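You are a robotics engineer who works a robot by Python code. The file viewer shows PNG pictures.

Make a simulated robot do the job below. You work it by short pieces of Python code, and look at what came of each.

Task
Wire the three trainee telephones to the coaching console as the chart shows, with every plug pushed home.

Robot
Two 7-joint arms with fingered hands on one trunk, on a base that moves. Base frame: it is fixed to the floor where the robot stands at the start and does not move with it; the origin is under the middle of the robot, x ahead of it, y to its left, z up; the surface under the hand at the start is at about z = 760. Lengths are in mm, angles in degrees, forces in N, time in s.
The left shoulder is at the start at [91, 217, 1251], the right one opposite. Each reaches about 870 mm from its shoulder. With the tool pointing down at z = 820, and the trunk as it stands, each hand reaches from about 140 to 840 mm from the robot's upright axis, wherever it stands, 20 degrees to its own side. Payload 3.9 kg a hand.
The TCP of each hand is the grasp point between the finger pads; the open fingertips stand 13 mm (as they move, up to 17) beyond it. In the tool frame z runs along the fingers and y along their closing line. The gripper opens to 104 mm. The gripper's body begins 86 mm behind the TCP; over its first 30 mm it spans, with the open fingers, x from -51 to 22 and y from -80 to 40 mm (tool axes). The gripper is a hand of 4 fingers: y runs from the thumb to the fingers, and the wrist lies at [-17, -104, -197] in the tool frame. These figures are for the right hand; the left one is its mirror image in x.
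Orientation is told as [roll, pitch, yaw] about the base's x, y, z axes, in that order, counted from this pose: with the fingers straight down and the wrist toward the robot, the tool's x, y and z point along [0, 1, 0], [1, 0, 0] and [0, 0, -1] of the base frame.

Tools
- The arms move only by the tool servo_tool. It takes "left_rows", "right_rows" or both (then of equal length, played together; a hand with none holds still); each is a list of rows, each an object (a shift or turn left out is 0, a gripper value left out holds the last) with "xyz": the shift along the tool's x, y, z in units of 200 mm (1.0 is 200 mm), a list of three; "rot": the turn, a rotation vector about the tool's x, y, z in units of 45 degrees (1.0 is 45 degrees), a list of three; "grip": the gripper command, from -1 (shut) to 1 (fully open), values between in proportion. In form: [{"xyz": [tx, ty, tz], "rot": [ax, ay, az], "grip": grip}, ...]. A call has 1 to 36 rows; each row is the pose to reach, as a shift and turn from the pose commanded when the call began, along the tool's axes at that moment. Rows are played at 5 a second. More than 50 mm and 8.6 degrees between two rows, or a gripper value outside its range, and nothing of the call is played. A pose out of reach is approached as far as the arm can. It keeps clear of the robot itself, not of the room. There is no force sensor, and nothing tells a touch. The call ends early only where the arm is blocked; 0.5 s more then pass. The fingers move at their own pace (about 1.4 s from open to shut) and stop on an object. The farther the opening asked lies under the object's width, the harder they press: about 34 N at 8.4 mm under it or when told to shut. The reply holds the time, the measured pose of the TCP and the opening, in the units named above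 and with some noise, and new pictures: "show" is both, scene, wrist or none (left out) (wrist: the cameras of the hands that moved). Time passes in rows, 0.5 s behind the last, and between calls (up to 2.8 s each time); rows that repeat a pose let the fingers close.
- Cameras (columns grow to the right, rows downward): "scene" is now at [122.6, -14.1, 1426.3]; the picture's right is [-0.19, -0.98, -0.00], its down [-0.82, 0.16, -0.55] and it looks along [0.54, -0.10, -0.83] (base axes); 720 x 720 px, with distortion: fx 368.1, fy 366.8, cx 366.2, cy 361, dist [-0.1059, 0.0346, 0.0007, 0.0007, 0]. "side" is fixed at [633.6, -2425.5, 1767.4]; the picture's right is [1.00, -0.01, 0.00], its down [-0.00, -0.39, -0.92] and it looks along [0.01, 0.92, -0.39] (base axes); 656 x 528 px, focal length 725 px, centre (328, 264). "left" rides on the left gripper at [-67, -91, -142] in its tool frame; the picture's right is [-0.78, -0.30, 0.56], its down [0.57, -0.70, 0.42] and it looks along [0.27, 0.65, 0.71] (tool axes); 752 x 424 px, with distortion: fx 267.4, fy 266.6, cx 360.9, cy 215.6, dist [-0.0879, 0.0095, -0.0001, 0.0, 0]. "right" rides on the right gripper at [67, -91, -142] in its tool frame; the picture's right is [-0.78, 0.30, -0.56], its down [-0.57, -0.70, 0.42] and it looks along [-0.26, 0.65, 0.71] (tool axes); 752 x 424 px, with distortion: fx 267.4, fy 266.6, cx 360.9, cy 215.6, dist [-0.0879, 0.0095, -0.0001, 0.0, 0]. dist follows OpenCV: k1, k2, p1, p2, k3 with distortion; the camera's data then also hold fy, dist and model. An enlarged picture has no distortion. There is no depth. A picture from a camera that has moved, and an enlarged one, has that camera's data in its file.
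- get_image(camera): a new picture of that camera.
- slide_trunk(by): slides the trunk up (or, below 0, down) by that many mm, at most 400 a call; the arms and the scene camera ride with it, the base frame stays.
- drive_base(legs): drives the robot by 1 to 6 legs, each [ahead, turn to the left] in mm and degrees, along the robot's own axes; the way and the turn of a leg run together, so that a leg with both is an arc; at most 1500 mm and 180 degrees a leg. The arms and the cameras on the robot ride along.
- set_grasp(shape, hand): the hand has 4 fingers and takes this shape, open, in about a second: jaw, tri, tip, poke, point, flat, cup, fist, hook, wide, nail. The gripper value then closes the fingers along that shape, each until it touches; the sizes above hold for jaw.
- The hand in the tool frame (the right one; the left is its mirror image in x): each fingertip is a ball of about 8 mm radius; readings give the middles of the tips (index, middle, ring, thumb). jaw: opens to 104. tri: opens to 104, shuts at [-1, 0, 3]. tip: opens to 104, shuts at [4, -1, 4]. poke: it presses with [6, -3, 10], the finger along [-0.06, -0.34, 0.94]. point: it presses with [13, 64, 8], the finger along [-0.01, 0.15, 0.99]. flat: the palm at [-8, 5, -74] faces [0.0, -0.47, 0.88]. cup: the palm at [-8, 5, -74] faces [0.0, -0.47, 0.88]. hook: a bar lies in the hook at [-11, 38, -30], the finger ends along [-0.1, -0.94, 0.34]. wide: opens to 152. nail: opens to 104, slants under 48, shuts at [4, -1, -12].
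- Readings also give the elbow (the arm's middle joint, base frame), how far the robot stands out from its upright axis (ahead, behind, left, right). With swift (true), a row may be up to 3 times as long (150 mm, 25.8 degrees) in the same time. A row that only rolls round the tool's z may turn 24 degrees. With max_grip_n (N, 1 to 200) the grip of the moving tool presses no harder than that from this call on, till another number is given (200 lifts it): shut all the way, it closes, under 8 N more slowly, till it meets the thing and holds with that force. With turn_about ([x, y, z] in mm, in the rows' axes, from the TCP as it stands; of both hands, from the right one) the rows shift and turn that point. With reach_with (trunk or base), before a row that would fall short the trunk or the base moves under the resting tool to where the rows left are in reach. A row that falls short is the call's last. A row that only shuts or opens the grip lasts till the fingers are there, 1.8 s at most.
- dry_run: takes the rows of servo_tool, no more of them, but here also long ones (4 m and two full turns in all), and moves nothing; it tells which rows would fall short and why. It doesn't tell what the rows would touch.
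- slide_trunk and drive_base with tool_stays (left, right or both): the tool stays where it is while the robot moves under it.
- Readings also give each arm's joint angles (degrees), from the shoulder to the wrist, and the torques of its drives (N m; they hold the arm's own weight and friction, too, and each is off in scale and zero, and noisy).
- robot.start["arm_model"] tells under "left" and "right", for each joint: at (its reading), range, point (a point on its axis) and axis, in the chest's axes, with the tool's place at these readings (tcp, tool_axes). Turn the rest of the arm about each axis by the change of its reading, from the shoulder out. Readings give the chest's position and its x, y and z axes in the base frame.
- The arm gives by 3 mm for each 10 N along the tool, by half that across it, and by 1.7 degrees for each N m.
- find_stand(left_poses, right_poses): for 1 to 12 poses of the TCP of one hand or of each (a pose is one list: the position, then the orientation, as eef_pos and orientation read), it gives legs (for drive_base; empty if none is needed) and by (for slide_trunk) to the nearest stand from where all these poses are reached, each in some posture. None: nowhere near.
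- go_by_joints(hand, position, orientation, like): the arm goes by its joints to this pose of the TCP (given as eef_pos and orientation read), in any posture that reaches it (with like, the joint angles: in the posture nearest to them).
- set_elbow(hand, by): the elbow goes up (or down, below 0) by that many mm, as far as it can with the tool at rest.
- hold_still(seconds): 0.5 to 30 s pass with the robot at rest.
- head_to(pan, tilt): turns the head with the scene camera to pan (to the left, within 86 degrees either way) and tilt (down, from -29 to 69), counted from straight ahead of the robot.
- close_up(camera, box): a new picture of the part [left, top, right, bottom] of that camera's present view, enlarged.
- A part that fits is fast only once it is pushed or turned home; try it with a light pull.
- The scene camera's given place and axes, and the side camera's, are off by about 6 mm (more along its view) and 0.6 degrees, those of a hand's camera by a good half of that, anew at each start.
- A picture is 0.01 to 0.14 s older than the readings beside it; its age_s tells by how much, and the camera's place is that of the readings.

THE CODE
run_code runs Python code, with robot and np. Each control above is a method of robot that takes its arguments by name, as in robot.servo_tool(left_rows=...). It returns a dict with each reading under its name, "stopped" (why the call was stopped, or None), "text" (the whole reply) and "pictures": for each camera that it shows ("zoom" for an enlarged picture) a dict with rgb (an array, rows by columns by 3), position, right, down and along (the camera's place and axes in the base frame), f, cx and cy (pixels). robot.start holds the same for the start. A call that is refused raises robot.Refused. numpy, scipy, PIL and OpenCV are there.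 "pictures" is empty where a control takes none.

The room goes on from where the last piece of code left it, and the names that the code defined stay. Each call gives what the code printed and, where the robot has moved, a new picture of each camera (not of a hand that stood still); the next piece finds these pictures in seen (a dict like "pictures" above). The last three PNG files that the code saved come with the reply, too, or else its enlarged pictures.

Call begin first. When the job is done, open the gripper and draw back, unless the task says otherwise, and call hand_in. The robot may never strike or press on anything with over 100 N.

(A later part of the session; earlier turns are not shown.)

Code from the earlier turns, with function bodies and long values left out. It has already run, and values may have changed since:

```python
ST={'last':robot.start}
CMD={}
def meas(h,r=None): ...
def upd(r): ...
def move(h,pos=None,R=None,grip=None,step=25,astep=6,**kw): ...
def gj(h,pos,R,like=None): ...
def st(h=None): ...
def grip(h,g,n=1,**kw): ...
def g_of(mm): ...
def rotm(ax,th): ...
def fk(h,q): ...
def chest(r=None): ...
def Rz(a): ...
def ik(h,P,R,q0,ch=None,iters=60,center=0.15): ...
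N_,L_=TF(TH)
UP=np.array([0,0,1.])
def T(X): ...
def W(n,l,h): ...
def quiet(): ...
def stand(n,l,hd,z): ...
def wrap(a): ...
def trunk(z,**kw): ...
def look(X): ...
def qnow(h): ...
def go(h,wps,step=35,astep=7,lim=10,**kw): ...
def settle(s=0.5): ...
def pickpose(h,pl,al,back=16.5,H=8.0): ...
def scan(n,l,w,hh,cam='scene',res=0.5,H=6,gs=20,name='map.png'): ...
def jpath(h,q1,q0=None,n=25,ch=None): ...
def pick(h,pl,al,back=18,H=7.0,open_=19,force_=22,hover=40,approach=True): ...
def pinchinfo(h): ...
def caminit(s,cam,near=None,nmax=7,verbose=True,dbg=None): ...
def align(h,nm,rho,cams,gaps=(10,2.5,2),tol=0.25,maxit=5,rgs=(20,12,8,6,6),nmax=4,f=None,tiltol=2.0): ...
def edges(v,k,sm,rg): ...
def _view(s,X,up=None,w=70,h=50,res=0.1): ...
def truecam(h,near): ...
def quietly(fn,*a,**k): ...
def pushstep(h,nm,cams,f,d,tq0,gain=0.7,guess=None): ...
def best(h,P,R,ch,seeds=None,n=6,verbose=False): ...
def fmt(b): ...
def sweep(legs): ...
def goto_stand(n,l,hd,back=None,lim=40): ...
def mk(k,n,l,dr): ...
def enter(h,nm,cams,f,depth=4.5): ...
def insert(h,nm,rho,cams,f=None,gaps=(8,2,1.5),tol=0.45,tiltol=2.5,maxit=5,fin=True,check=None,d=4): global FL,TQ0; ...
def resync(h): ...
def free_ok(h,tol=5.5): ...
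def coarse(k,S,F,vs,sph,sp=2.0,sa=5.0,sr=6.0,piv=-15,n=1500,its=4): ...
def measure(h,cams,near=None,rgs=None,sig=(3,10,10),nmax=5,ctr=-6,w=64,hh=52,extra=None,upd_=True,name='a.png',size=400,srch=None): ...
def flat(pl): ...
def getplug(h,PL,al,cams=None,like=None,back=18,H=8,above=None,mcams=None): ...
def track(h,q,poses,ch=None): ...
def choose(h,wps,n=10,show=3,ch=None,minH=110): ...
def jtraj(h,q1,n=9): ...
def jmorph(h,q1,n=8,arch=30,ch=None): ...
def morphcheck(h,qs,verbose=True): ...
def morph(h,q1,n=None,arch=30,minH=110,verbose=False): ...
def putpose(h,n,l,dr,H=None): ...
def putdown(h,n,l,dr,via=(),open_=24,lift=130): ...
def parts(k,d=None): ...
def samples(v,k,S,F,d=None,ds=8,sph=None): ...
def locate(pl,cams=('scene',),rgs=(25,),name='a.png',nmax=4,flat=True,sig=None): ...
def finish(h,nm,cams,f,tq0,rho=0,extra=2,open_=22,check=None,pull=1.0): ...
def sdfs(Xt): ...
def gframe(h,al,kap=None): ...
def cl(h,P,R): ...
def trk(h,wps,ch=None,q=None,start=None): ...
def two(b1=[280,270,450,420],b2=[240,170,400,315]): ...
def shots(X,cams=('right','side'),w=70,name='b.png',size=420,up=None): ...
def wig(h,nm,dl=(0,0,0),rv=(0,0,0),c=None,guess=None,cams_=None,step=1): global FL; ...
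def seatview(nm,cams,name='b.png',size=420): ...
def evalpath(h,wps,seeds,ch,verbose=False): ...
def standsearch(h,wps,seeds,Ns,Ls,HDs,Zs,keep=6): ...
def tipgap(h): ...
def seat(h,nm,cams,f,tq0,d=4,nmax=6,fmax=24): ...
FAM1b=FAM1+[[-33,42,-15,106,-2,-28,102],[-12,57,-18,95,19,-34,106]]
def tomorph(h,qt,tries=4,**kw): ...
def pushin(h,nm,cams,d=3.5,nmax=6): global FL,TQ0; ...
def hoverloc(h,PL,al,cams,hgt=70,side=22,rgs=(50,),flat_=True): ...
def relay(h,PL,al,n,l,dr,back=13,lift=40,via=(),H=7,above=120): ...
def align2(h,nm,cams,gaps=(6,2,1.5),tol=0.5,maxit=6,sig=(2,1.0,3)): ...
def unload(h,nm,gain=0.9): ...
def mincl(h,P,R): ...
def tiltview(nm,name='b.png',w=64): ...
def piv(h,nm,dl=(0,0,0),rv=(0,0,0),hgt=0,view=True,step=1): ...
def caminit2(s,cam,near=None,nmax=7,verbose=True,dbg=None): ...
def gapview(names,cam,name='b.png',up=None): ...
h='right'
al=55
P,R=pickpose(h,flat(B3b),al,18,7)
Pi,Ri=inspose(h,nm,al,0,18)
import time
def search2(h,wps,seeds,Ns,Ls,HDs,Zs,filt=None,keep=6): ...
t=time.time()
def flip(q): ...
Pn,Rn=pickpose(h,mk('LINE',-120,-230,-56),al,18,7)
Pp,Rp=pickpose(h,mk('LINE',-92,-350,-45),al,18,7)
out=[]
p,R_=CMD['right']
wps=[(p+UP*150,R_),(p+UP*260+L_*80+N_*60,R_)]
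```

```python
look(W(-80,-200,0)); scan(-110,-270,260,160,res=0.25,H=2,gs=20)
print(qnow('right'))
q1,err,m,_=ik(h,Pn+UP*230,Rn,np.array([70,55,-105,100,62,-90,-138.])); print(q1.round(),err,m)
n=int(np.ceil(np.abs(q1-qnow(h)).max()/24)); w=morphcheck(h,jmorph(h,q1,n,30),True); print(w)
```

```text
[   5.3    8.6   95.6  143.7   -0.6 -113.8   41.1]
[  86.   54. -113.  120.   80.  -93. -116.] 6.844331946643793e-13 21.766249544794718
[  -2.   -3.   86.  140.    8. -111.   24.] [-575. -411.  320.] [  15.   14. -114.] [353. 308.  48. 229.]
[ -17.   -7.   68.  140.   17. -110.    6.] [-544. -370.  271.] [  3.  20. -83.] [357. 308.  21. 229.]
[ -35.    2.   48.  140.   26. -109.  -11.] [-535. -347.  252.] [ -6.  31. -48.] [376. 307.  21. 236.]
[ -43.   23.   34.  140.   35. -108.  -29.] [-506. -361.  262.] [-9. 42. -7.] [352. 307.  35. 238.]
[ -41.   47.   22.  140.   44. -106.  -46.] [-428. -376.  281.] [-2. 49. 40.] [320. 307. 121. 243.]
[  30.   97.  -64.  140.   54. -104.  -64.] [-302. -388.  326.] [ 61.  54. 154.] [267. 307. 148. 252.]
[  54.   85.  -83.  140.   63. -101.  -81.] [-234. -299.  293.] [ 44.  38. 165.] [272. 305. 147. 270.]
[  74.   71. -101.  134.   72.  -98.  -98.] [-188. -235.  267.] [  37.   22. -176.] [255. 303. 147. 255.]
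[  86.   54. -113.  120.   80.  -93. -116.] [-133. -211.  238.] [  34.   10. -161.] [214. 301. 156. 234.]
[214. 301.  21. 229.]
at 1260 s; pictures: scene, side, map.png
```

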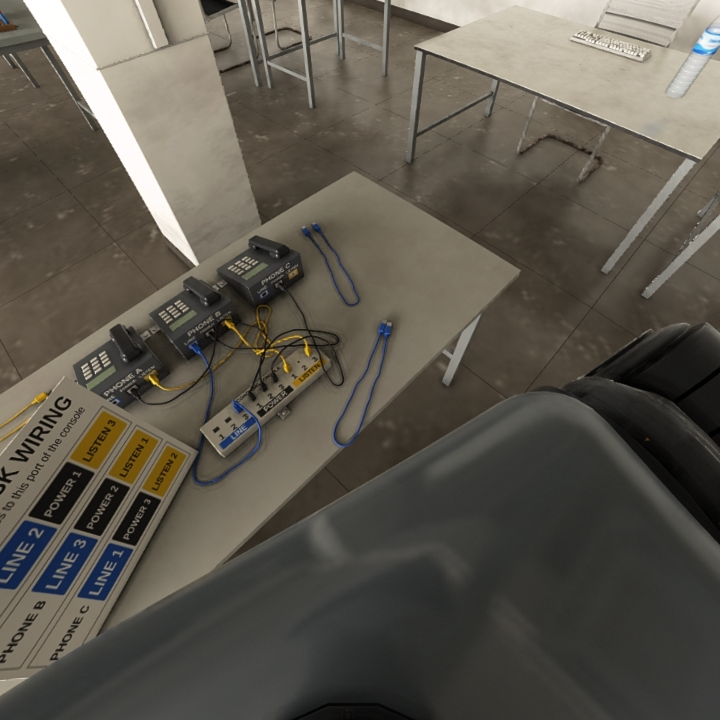

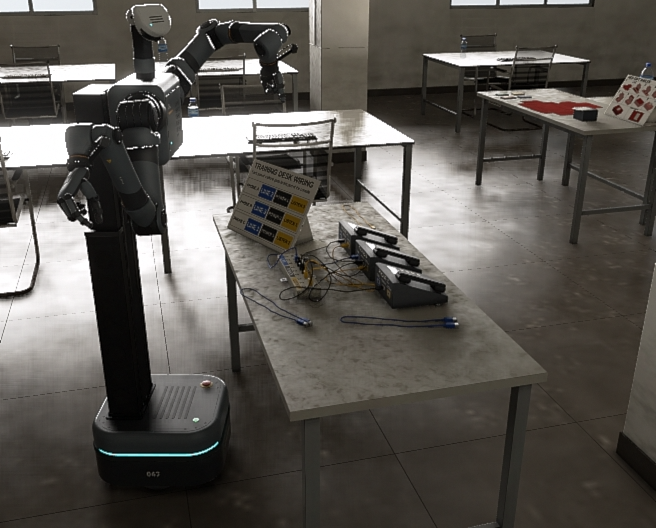

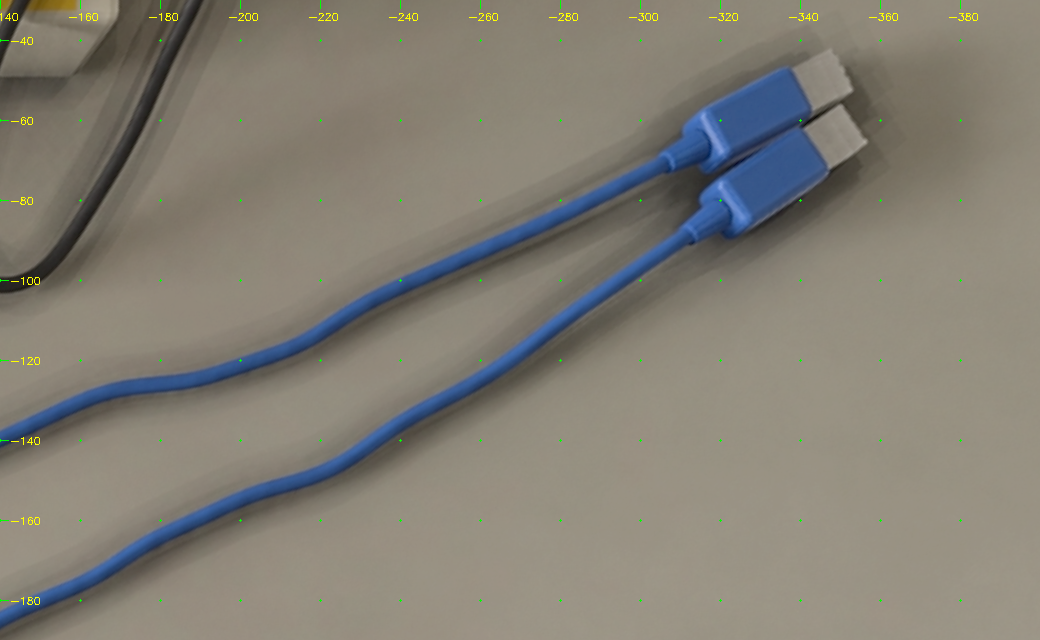

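```python
for qi in ([15,25,30,95,10,-75,20],[25,30,0,90,20,-70,0],[30,35,-40,90,30,-70,-20]):
    qi=np.array(qi,float); n=int(np.ceil(np.abs(qi-qnow(h)).max()/24)); print(qi,morphcheck(h,jmorph(h,qi,n,30),True))
quiet()
```

```text
[   5.    1.   71.  140.    3. -101.   34.] [-456. -480.  378.] [  28.    3. -109.] [328. 308.  60. 236.]
[  5.   9.  49. 128.   6. -88.  27.] [-292. -517.  379.] [ 22.  -8. -81.] [328. 308.  60. 236.]
[ 15.  25.  30.  95.  10. -75.  20.] [-125. -560.  324.] [  9.  -7. -58.] [327. 308.  89. 240.]
[ 15.  25.  30.  95.  10. -75.  20.] [327. 308.  60. 236.]
[   1.   -8.   69.  140.    5. -104.   31.] [-451. -426.  306.] [  22.   14. -104.] [329. 308.  25. 228.]
[ -4.   1.  41. 140.  10. -93.  21.] [-289. -425.  354.] [ 17.  -4. -67.] [329. 308.  25. 228.]
[  3.  18.  21. 124.  15. -82.  10.] [-121. -413.  366.] [  3. -13. -35.] [339. 308.  55. 230.]
[ 25.  30.   0.  90.  20. -70.   0.] [  47. -406.  323.] [-11.  -7. -11.] [267. 307. 116. 249.]
[ 25.  30.   0.  90.  20. -70.   0.] [267. 307.  25. 228.]
[  -2.  -13.   76.  140.    4. -108.   31.] [-512. -383.  268.] [  15.   22. -114.] [340. 308.   9. 228.]
[ -20.  -16.   45.  140.   10. -101.   21.] [-425. -322.  215.] [ 11.  25. -81.] [286. 305. -15. 207.]
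[-26.   7.  21. 140.  15. -94.  11.] [-319. -330.  247.] [  1.  13. -42.] [254. 305. -15. 207.]
[-15.  26.   3. 137.  20. -87.   0.] [-180. -286.  285.] [-9.  4. -6.] [254. 308.  60. 242.]
[  6.  38. -19. 118.  25. -79. -10.] [ -69. -250.  236.] [-19.  12.  19.] [187. 308. 137. 228.]
[ 30.  35. -40.  90.  30. -70. -20.] [  43. -213.  184.] [-24.  21.  36.] [122. 307. 171. 171.]
[ 30.  35. -40.  90.  30. -70. -20.] [122. 305. -15. 171.]
at 1260 s; pictures: n.png
```

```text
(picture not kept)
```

```python
r=tomorph(h,np.array([15,25,30,95,10,-75,20.]))
if r is not None:
    n=int(np.ceil(np.abs(q1-qnow(h)).max()/24)); w=morphcheck(h,jmorph(h,q1,n,30),True)
    if w[2]>30: r=tomorph(h,q1)
print(qnow(h),T(meas(h)[0]))
grip(h,g_of(50),3); print(ST['last']['right_fingertips']); quiet()
```

```text
morph 3 env,other,body,H [327. 308.  60. 236.]
  posture differs [ 54.4   7.5  97.1 134.1 -27.8 -96.6  -9.8] [   5.    1.   71.  140.    3. -101.   34.]
morph 3 env,other,body,H [293. 305.  66. 254.]
  posture differs [ 85.1   6.8 107.1 127.8 -35.6 -76.4 -38.8] [ 39.  -5.  77. 132. -15. -90.   0.]
morph 4 env,other,body,H [294. 300.  73. 260.]
  posture differs [ 96.9   7.1 115.7 117.5 -30.9 -63.9 -57. ] [ 44.  -8.  72. 122. -13. -76.  -9.]
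morph 4 env,other,body,H [293. 277.  81. 266.]
  posture differs [ 95.4   6.4 116.8 111.2 -24.6 -62.5 -61.2] [ 51.  -8.  77. 115. -11. -70. -19.]
right [526.4, -719.1, 1145.7] [23.5, -21.7, -57.5] gap 18.1 q [95.4, 6.4, 116.8, 111.2, -24.6, -62.5, -61.2] elb [414.8, -312.8, 1377.3]
t 1268.6 base [40.4, -118.9, -0.7] chest [37.3, -121.0, 1351.4] head [-30.7, 60.1]
[ 95.4   6.4 116.8 111.2 -24.6 -62.5 -61.2] [-181.25 -544.68  384.7 ]
[[9.9, 31.3, 4.1], [-11.4, -4.4, -46.2], [-30.2, -7.2, -54.4], [0.6, -34.3, 2.9]]
at 1270 s; pictures: scene, right, side, n.png
```

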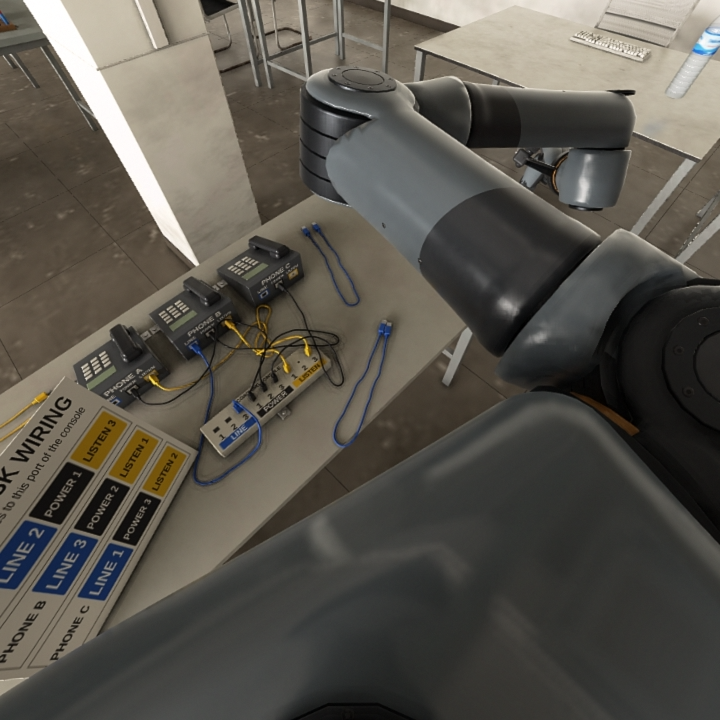

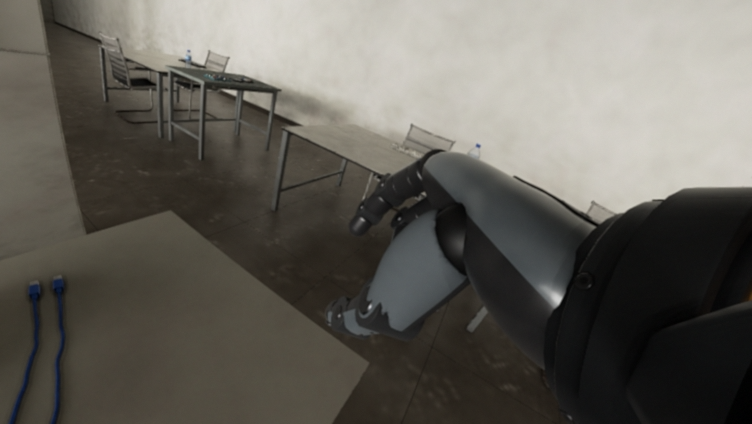

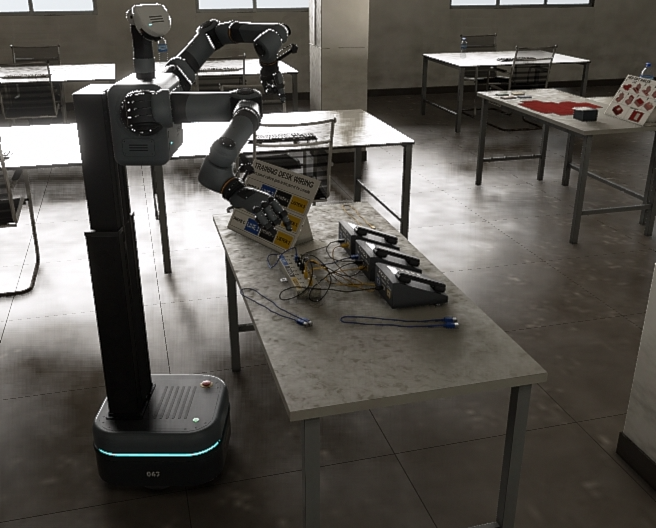

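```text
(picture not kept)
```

```python
def jgo(h,q1,n=1,verbose=True,minH=110):
    q0=qnow(h); qs=[q0+(q1-q0)*t for t in np.linspace(0,1,n+1)[1:]]; w=np.full(4,1e9); qp=q0
    for q in qs: w=np.minimum(w,jpath(h,q,qp,8)); qp=q
    print('jgo env,other,body,H',w)
    if w[0]<25 or w[1]<25 or w[2]<10 or w[3]<minH: print('not done'); return None
    for q in qs:
        c,C=chest(); p_,Q,_,_=fk(h,q); r=gj(h,C@p_+c,C@Q,like=q); print(q.round(),qnow(h).round())
        if np.abs(qnow(h)-q).max()>25: print('  posture differs'); CMD[h]=meas(h); return None
    CMD[h]=meas(h); return r
r=jgo(h,np.array([20,35,20,90,10,-70,15.]),2); quiet()
```

```text
jgo env,other,body,H [358. 278. 185. 313.]
[ 58.  21.  68. 101.  -7. -66. -23.] [ 95.  21.  94.  98. -24. -60. -59.]
  posture differs
at 1271 s; pictures: scene, right, side, n.png
```

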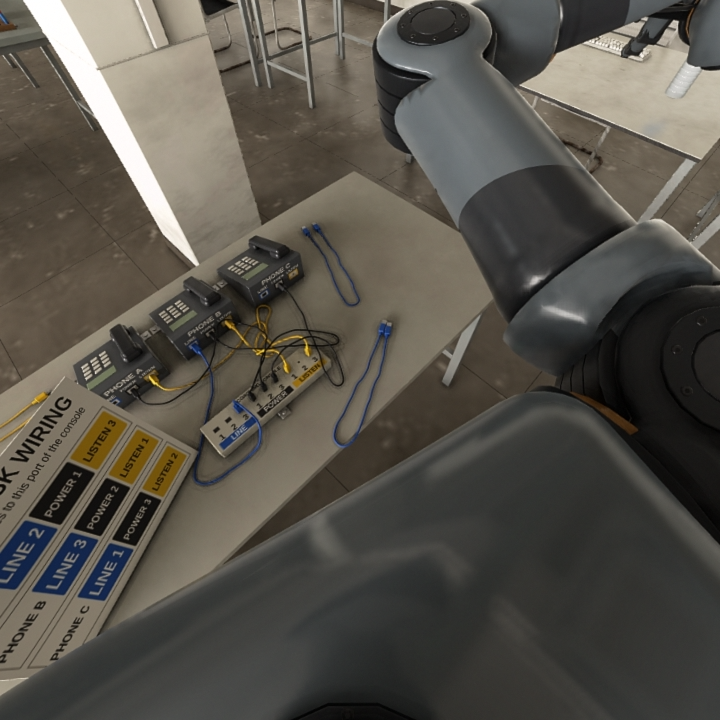

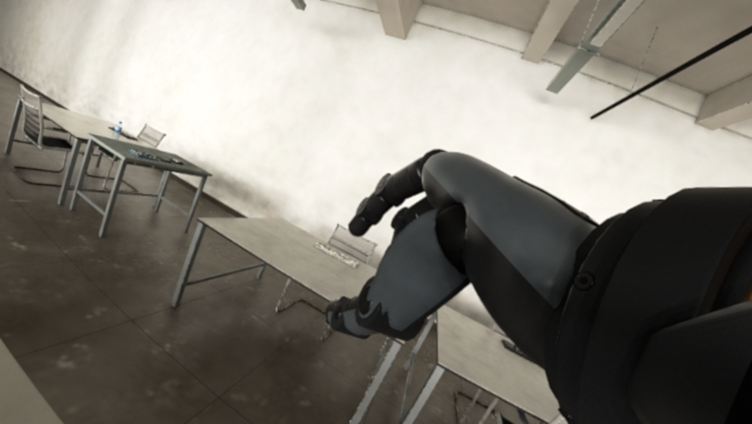

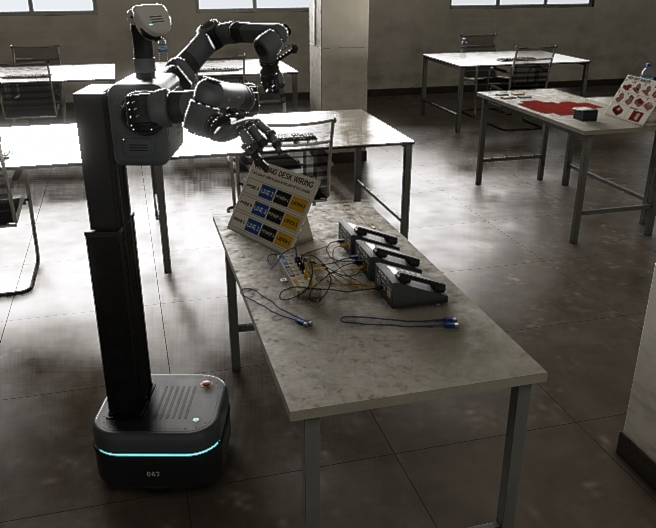

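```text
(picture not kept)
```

```python
print(T(meas(h)[0]),ST['last']['right_elbow'])
r=upd(robot.set_elbow(hand=h,by=-300)); CMD[h]=meas(h); st(h); print(r['text'][:300]); quiet()
```

```text
[-223.45 -674.91  600.4 ] [413.2, -381.2, 1406.1]
right [518.4, -856.3, 1361.0] [17.5, -43.5, -58.6] gap 48.6 q [27.1, 33.8, 49.5, 102.6, 6.2, -63.7, 9.7] elb [251.6, -513.9, 1160.2]
t 1273.6 base [40.4, -118.9, -0.7] chest [38.6, -120.8, 1349.0] head [-30.7, 60.1]
t: 1273.6
left_eef_pos: [489.6, 164.5, 1317.0]
left_orientation: [-15.7, 5.9, 110.2]
left_finger_gap: 23.5
left_shape: tip
left_fingertips: [[-7.4, 17.6, 3.5], [11.0, -4.0, -46.7], [30.9, -7.1, -53.9], [-0.2, -19.8, 2.5]]
left_joint angles: [122.9, 88.3, -101.9, 113.5, -86.7, 113.9, -24.3]
left_join
at 1274 s; pictures: scene, side, n.png
```

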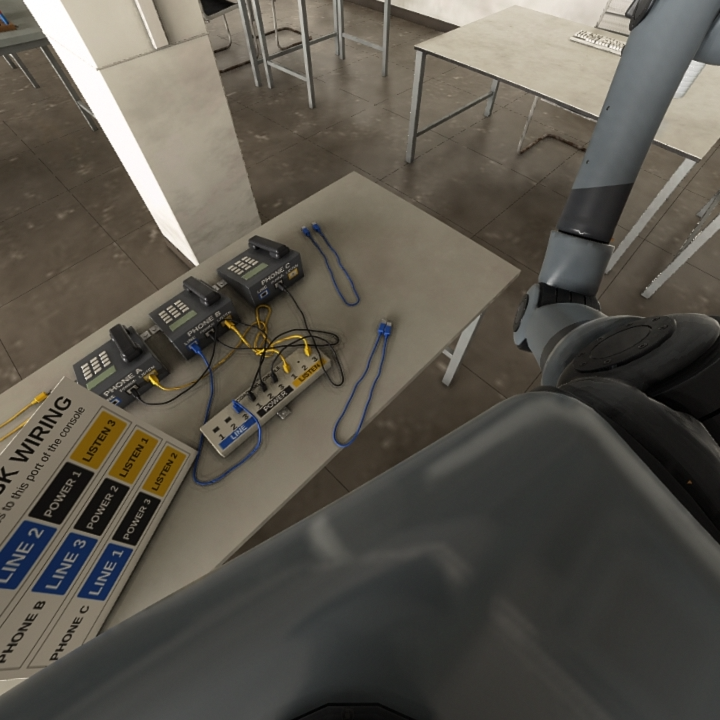

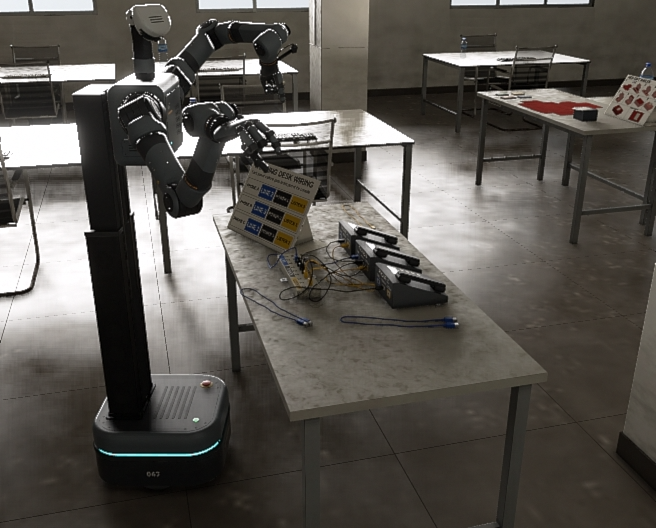

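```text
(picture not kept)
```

```python
for i in range(4):
    n=int(np.ceil(np.abs(q1-qnow(h)).max()/20)); r=jgo(h,q1,n)
    if r is not None: break
st(h); quiet()
```

```text
jgo env,other,body,H [202. 179. 195. 232.]
[ 34.  36.  31. 105.  14. -67.  -4.] [109.   7.  97.  98. -30. -63. -82.]
  posture differs
jgo env,other,body,H [210.  61. 106. 232.]
[107.  11.  78. 100. -20. -66. -85.] [111.  11.  81.  99. -22. -65. -88.]
[105.  16.  59. 102. -10. -69. -88.] [113.  13.  65. 101. -14. -68. -96.]
[103.  20.  40. 104.   0. -72. -91.] [ 113.   12.   48.  103.   -7.  -72. -102.]
[101.  24.  21. 106.  10. -74. -94.] [ 106.   16.   26.  105.    4.  -76. -102.]
[ 98.  29.   2. 108.  20. -77. -97.] [ 98.  30.   0. 108.  21. -76. -95.]
[  96.   33.  -17.  110.   30.  -80. -100.] [118.  70. -55. 114.  48. -54. -72.]
  posture differs
jgo env,other,body,H [214. 146. 116. 233.]
[107.  65. -74. 116.  59. -67. -87.] [124.  67. -93. 117.  63. -57. -81.]
[  96.   59.  -93.  118.   70.  -80. -101.] [  94.   59.  -91.  118.   69.  -82. -102.]
[  86.   54. -113.  120.   80.  -93. -116.] [  84.   55. -111.  120.   79.  -95. -116.]
right [486.4, -384.6, 998.1] [33.8, 10.2, -146.0] gap 48.6 q [83.6, 54.7, -110.6, 120.1, 79.1, -94.8, -116.2] elb [367.1, -500.2, 1376.8]
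t 1290.7 base [40.4, -118.9, -0.7] chest [38.6, -121.2, 1350.7] head [-30.7, 60.1]
at 1291 s; pictures: scene, right, side, n.png
```

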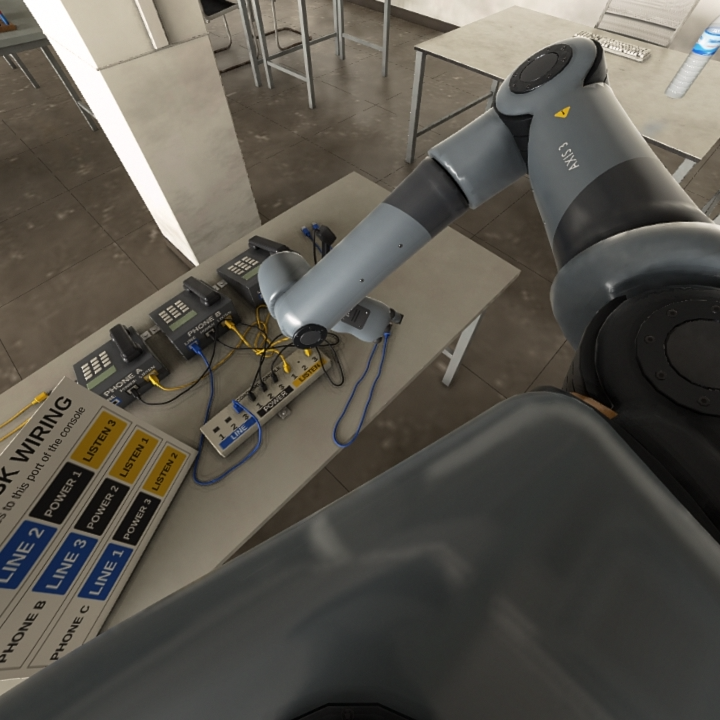

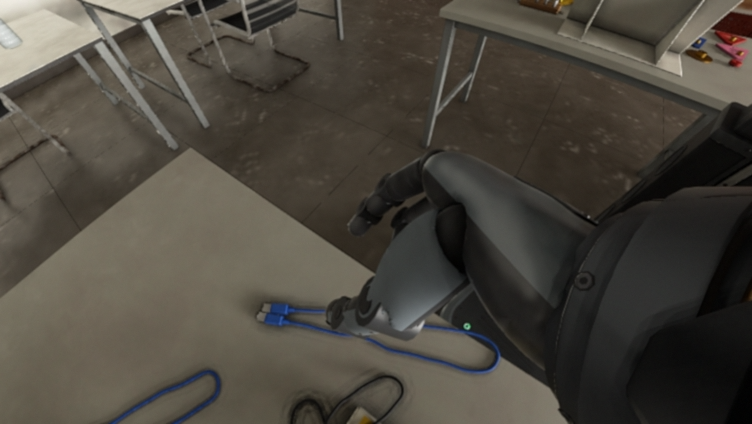

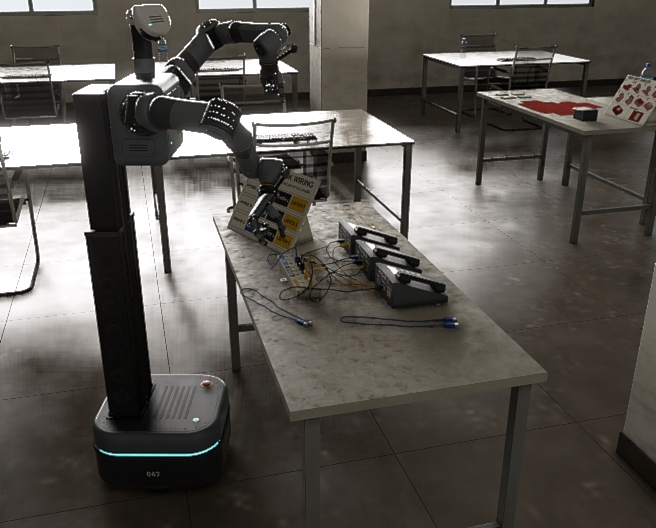

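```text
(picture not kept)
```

```python
grip(h,g_of(36),3); tips=np.array(ST['last']['right_fingertips']); print(tips)
_,Rn=pickpose(h,mk('LINE',-100,-272,-58),55,18,7)
print('tips rel (N,L,H)',[(np.array([N_,L_,UP])@Rn@t).round(1) for t in tips[[0,3]]])
def thumb_at(n,l,H): return W(n,l,H)-Rn@tips[3]
r=go(h,[(thumb_at(-101,-270,120),Rn),(thumb_at(-101,-270,40),Rn)],lim=8); settle(); print(cl(h,thumb_at(-101,-270,9),Rn),cl(h,thumb_at(-106,-312,9),Rn))
def tipsT(h): 
    p_,R_=meas(h); return [T(p_+R_@np.array(t)).round(1) for t in np.array(ST['last'][h+'_fingertips'])[[0,3]]]
print(tipsT(h),qnow(h))
scan(-100,-290,180,130,cam='right',res=0.25,H=3,gs=20)
```

```text
[[  8.8  23.2   5.2]
 [-11.4  -4.4 -46.2]
 [-30.2  -7.2 -54.4]
 [  0.2 -27.5   2.9]]
tips rel (N,L,H) [array([-18.9, -16.5,  -3.6]), array([26.8,  6.4,  2.6])]
{'table': 2} {'table': 2}
[array([-146.9, -292.1,   34.5]), array([-101.1, -269.4,   40.8])] [  62.6   37.8 -117.4   82.8   68.   -76.9 -124. ]
at 1295 s; pictures: scene, right, side, map.png
```

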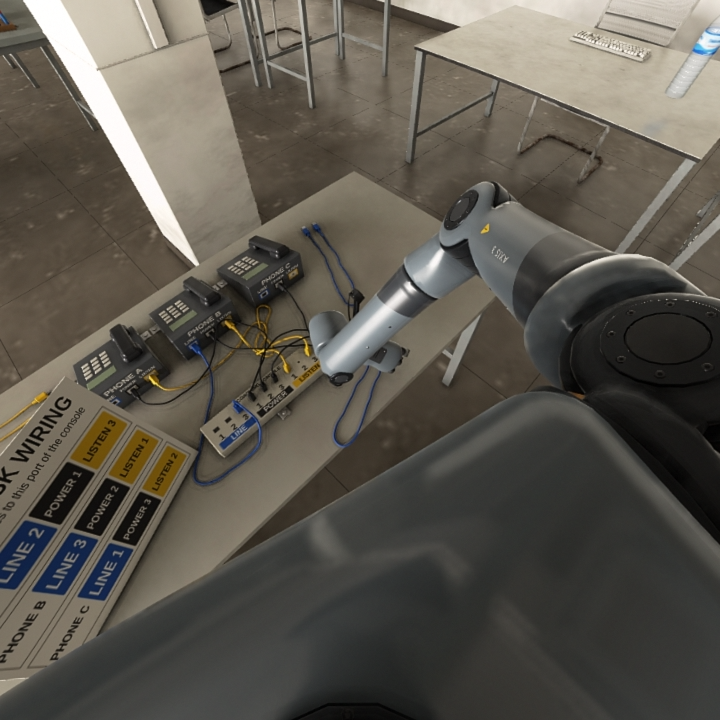

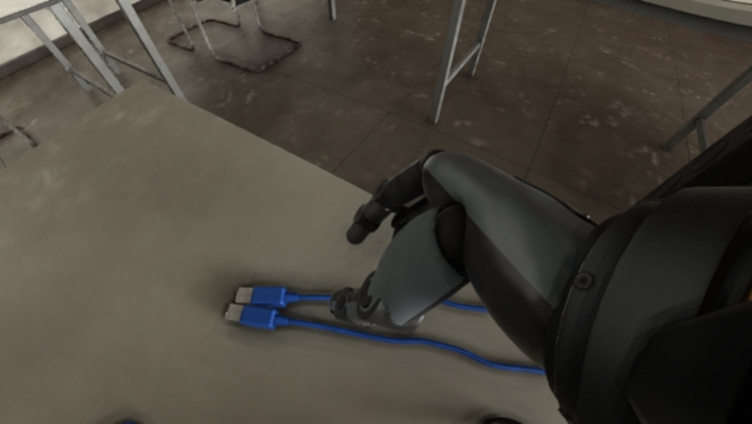

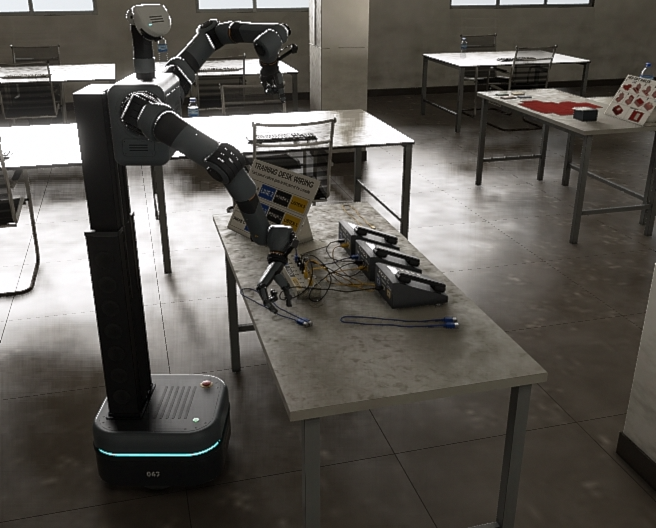

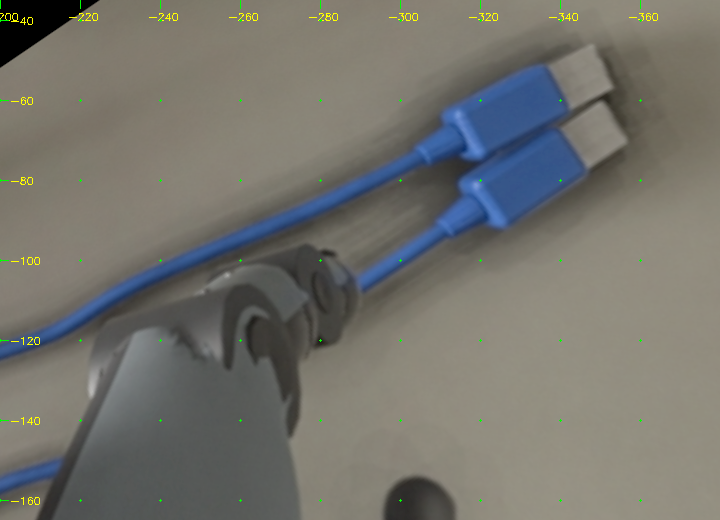

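```python
a_=Rz(-58)@N_; Rn=rotm(a_,np.radians(-10))@Rn
print('tips rel (N,L,H)',[(np.array([N_,L_,UP])@Rn@t).round(1) for t in tips[[0,3]]],cl(h,thumb_at(-102,-270,9.5),Rn))
r=go(h,[(thumb_at(-102,-270,25),Rn)],lim=5); settle(); e=W(-102,-270,25)-W(*tipsT(h)[1]); print(e.round(1),tipsT(h))
move(h,thumb_at(-102,-270,9.3)+e*0.8,Rn,step=3); settle(); print(tipsT(h))
for n_,l_ in ((-107,-283),(-108,-298),(-108,-312)): move(h,thumb_at(n_,l_,9.3)+e*0.8,Rn,step=3)
settle(); print(tipsT(h))
scan(-100,-310,180,130,cam='right',res=0.25,H=3,gs=20)
```

```text
tips rel (N,L,H) [array([-19.1, -16.6,   0.8]), array([26.8,  6.4, -2. ])] {'table': 9, 'console': 57}
[ 0.2 -0.1 -0.1] [array([-148.2, -292.8,   27.6]), array([-102.2, -269.8,   25.1])]
[array([-147.5, -292.8,   12.8]), array([-102.5, -271.1,   10.8])]
[array([-151.7, -334.1,   13.2]), array([-105.9, -311.6,   10.1])]
at 1303 s; pictures: scene, right, side, map.png
```

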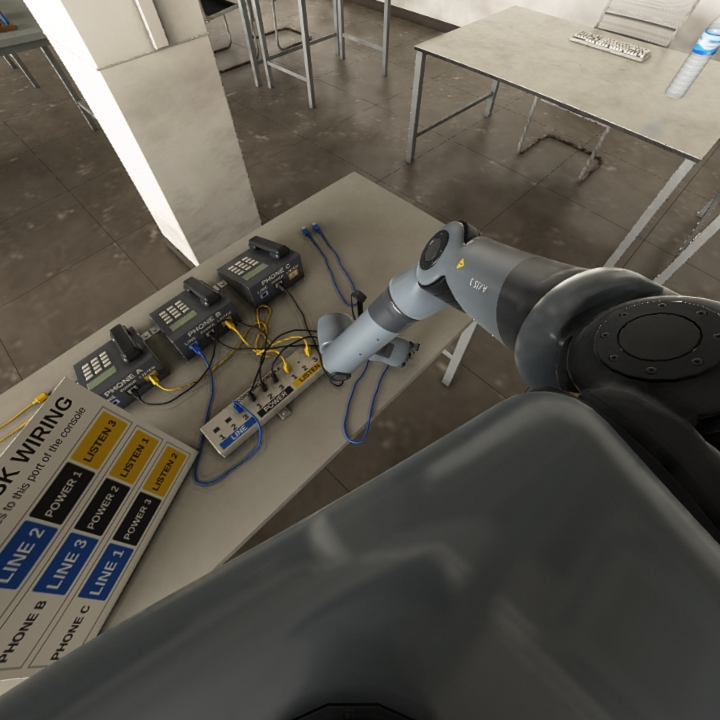

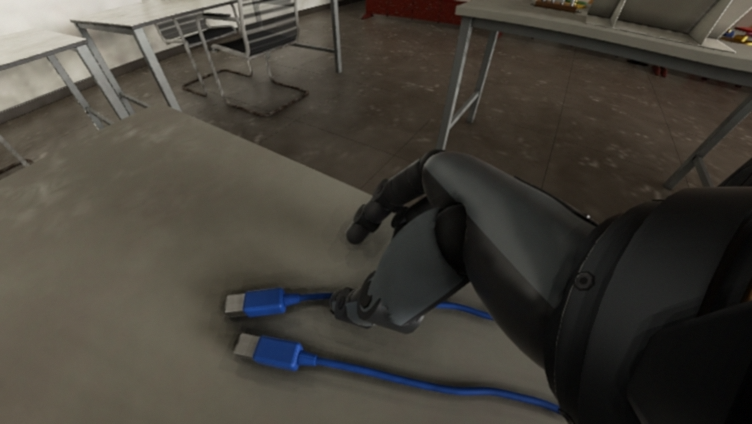

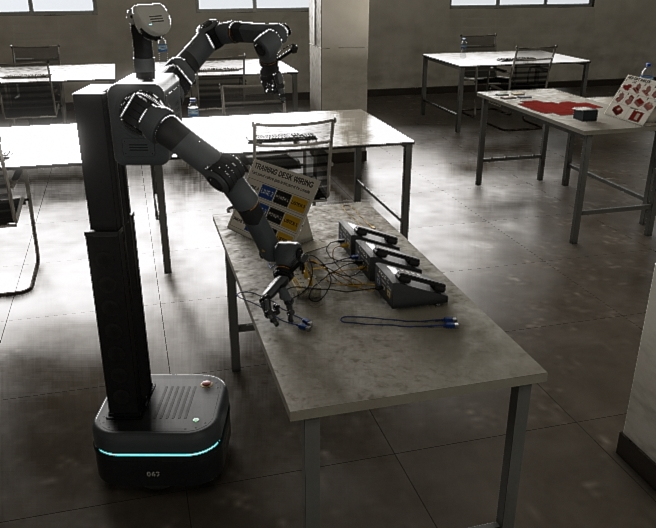

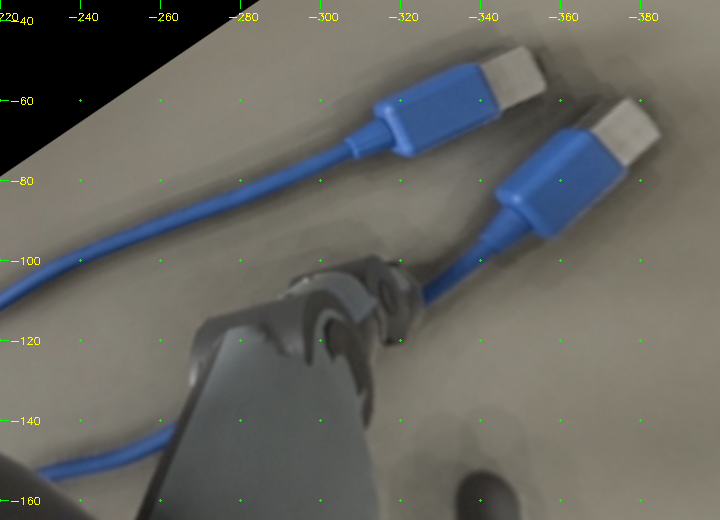

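```python
for n_,l_ in ((-116,-322),(-122,-334)): move(h,thumb_at(n_,l_,9.0)+e*0.8,Rn,step=3)
settle(); move(h,thumb_at(-120,-332,25),Rn,step=5); go(h,[(thumb_at(-95,-335,70),Rn)]); settle()
scan(-90,-340,180,130,cam='right',res=0.25,H=5,gs=20)
```

```text
at 1309 s; pictures: scene, right, side, map.png
```

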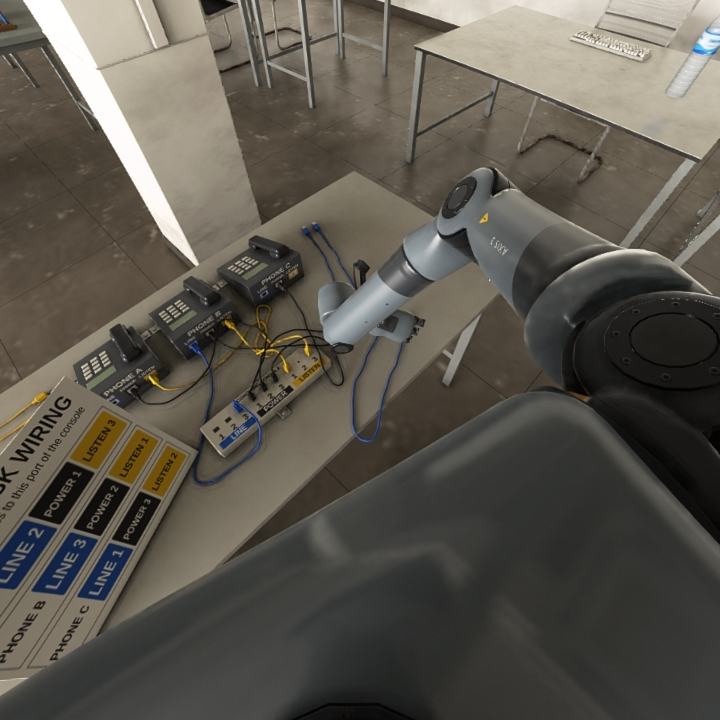

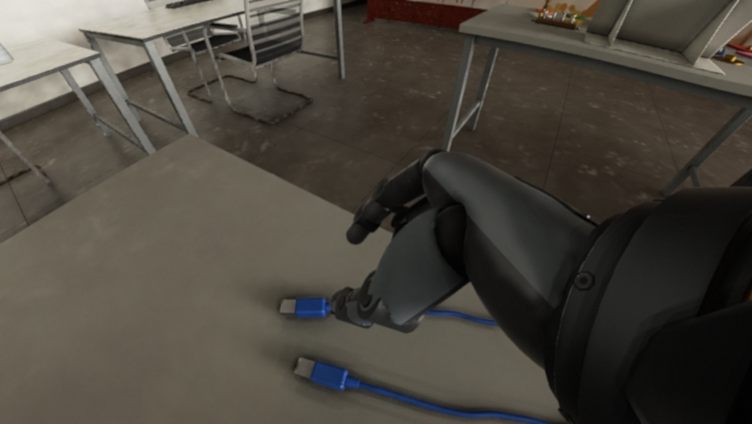

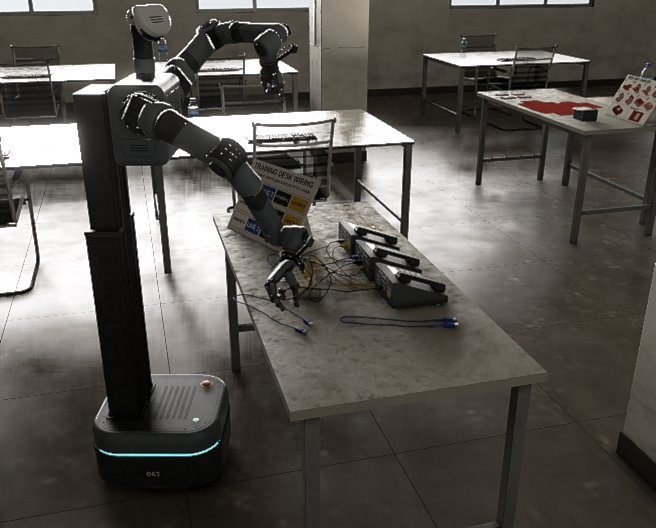

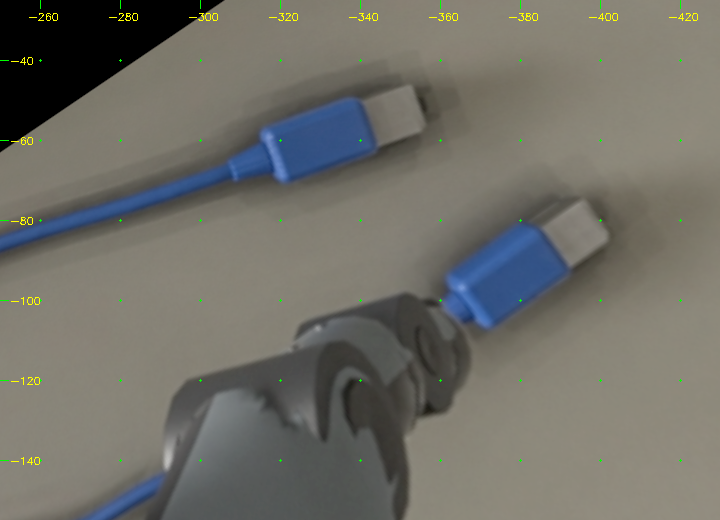

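```python
al=55
PL=hoverloc(h,mk('LINE',-86,-387,-53),al,('right','side'))
P,R=pickpose(h,flat(PL),al,18,7)
q=trk(h,[(P,R),(P+UP*100,R),(P+UP*200+L_*60,R)])
Ph=Pi+UP*140-N_*50
for seed in ([21,37,-70,94,105,12,-121],[46,59,-93,95,76,24,-67],[60,45,-105,110,120,35,-110]):
    qh,err,m,_=ik(h,Ph,Ri,np.array(seed,float)); print(qh.round(),round(err),round(m)); trk(h,[(Pi,Ri)],q=qh,start=(Ph,Ri))
```

```text
plug at [ -85.7 -387.1    5.9] dir -54.6 pitch -0.4 roll 2.9 [(119, 0.5), (121, 0.5)]
[ -99. -368.    8.] q [  58.   35. -120.   62.   69.  -67. -140.] m 27 clr 110 body 198 other 304
[ -99. -368.  108.] q [  70.   51. -119.   88.   68.  -74. -136.] m 27 clr 130 body 212 other 303
[ -99. -308.  208.] q [  82.   58. -116.  108.   73.  -86. -131.] m 28 clr 210 body 242 other 302
[  68.   42. -107.  120.  144.   47. -123.] 0 20
[ -1. 102.  56.] q [  53.   25. -106.   85.  121.   38. -105.] m 24 clr 98 body 137 other 305
[  69.   42. -107.  120.  144.   47. -123.] 0 20
[ -1. 102.  56.] q [  53.   25. -107.   85.  121.   38. -105.] m 24 clr 98 body 137 other 305
[  69.   42. -107.  120.  144.   47. -122.] 0 20
[ -1. 102.  56.] q [  53.   25. -107.   85.  121.   39. -105.] m 24 clr 98 body 137 other 305
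at 1310 s; pictures: scene, right, side, a.png
```

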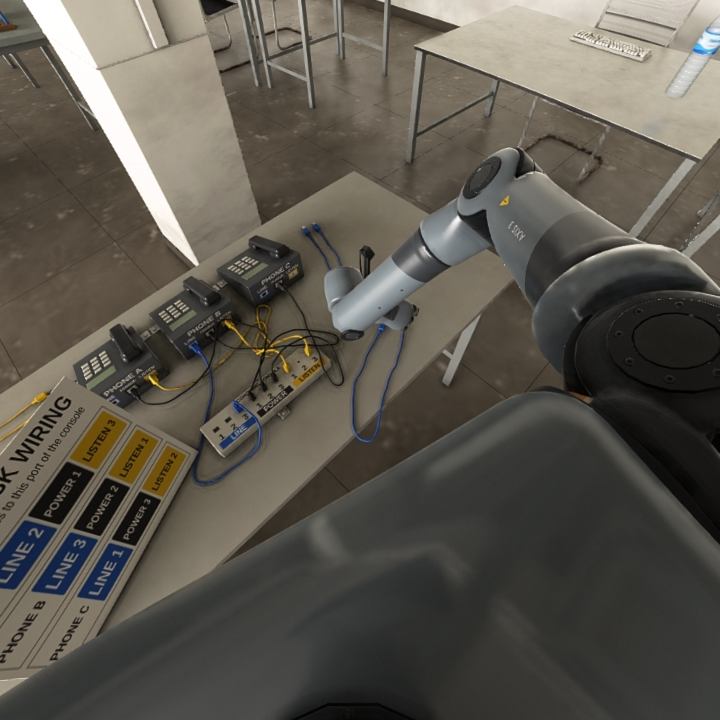

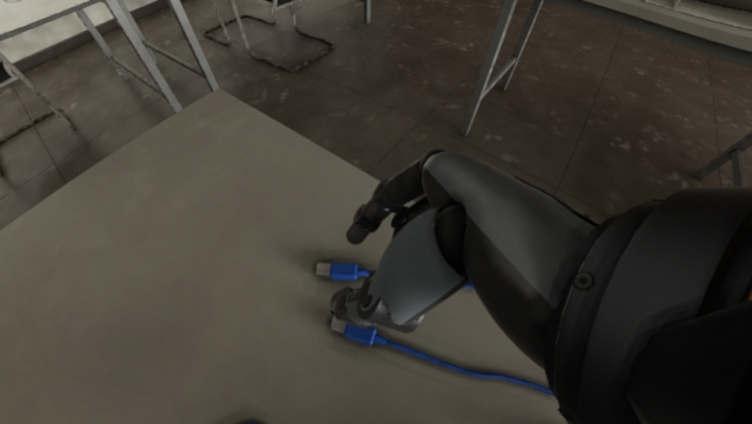

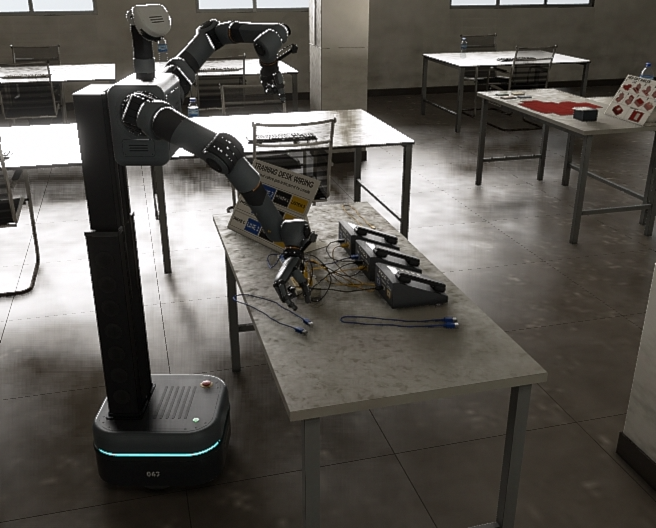

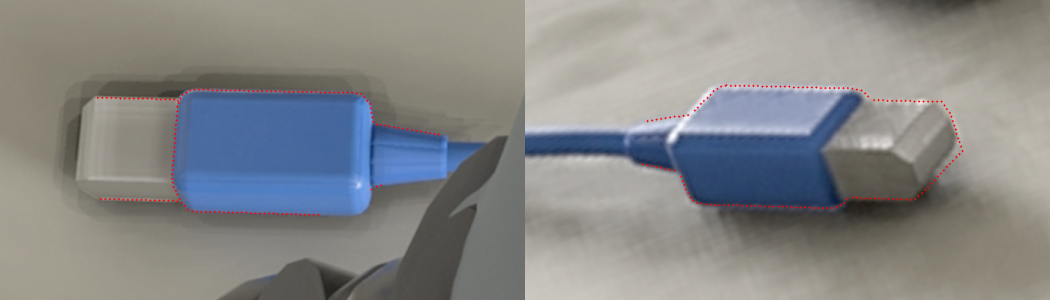

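```python
r=pick(h,flat(PL),al,back=18,H=7); print(tipgap(h))
f=measure(h,('right','side'),nmax=3,rgs=(30,)); pinchinfo(h)
```

```text
tcp error [ 1.4  0.3 -0.2]
at table: off [-0.2 -0.4  3.9] [[8.0, 17.9, 3.9], [0.0, -19.6, 3.0]]
closed: off [ 1.6 -1.3  2.4] [[8.3, 10.8, 4.2], [-0.9, -11.2, 2.1]] 8.7
lifted [[8.6, 12.1, 3.5], [0.4, -12.8, 3.1]] 9.8
10.218504915421853
right located on [] [0. 0. 0.] maxres 0
side located on ['CLISTEN', 'CLINE', 'ALINE'] [-0.4 -0.   0.2] maxres 0.11
shift in plug axes [-2.65 -2.2   2.8 ] turn [-6.3 -0.6 -0.2] [(87, 0.7), (82, 0.3)]
pinch in plug frame [-15.4   3.6  -2.2] alpha 54.8 u [ 0.36  0.93 -0.1 ]
at 1320 s; pictures: scene, right, side, a.png
```

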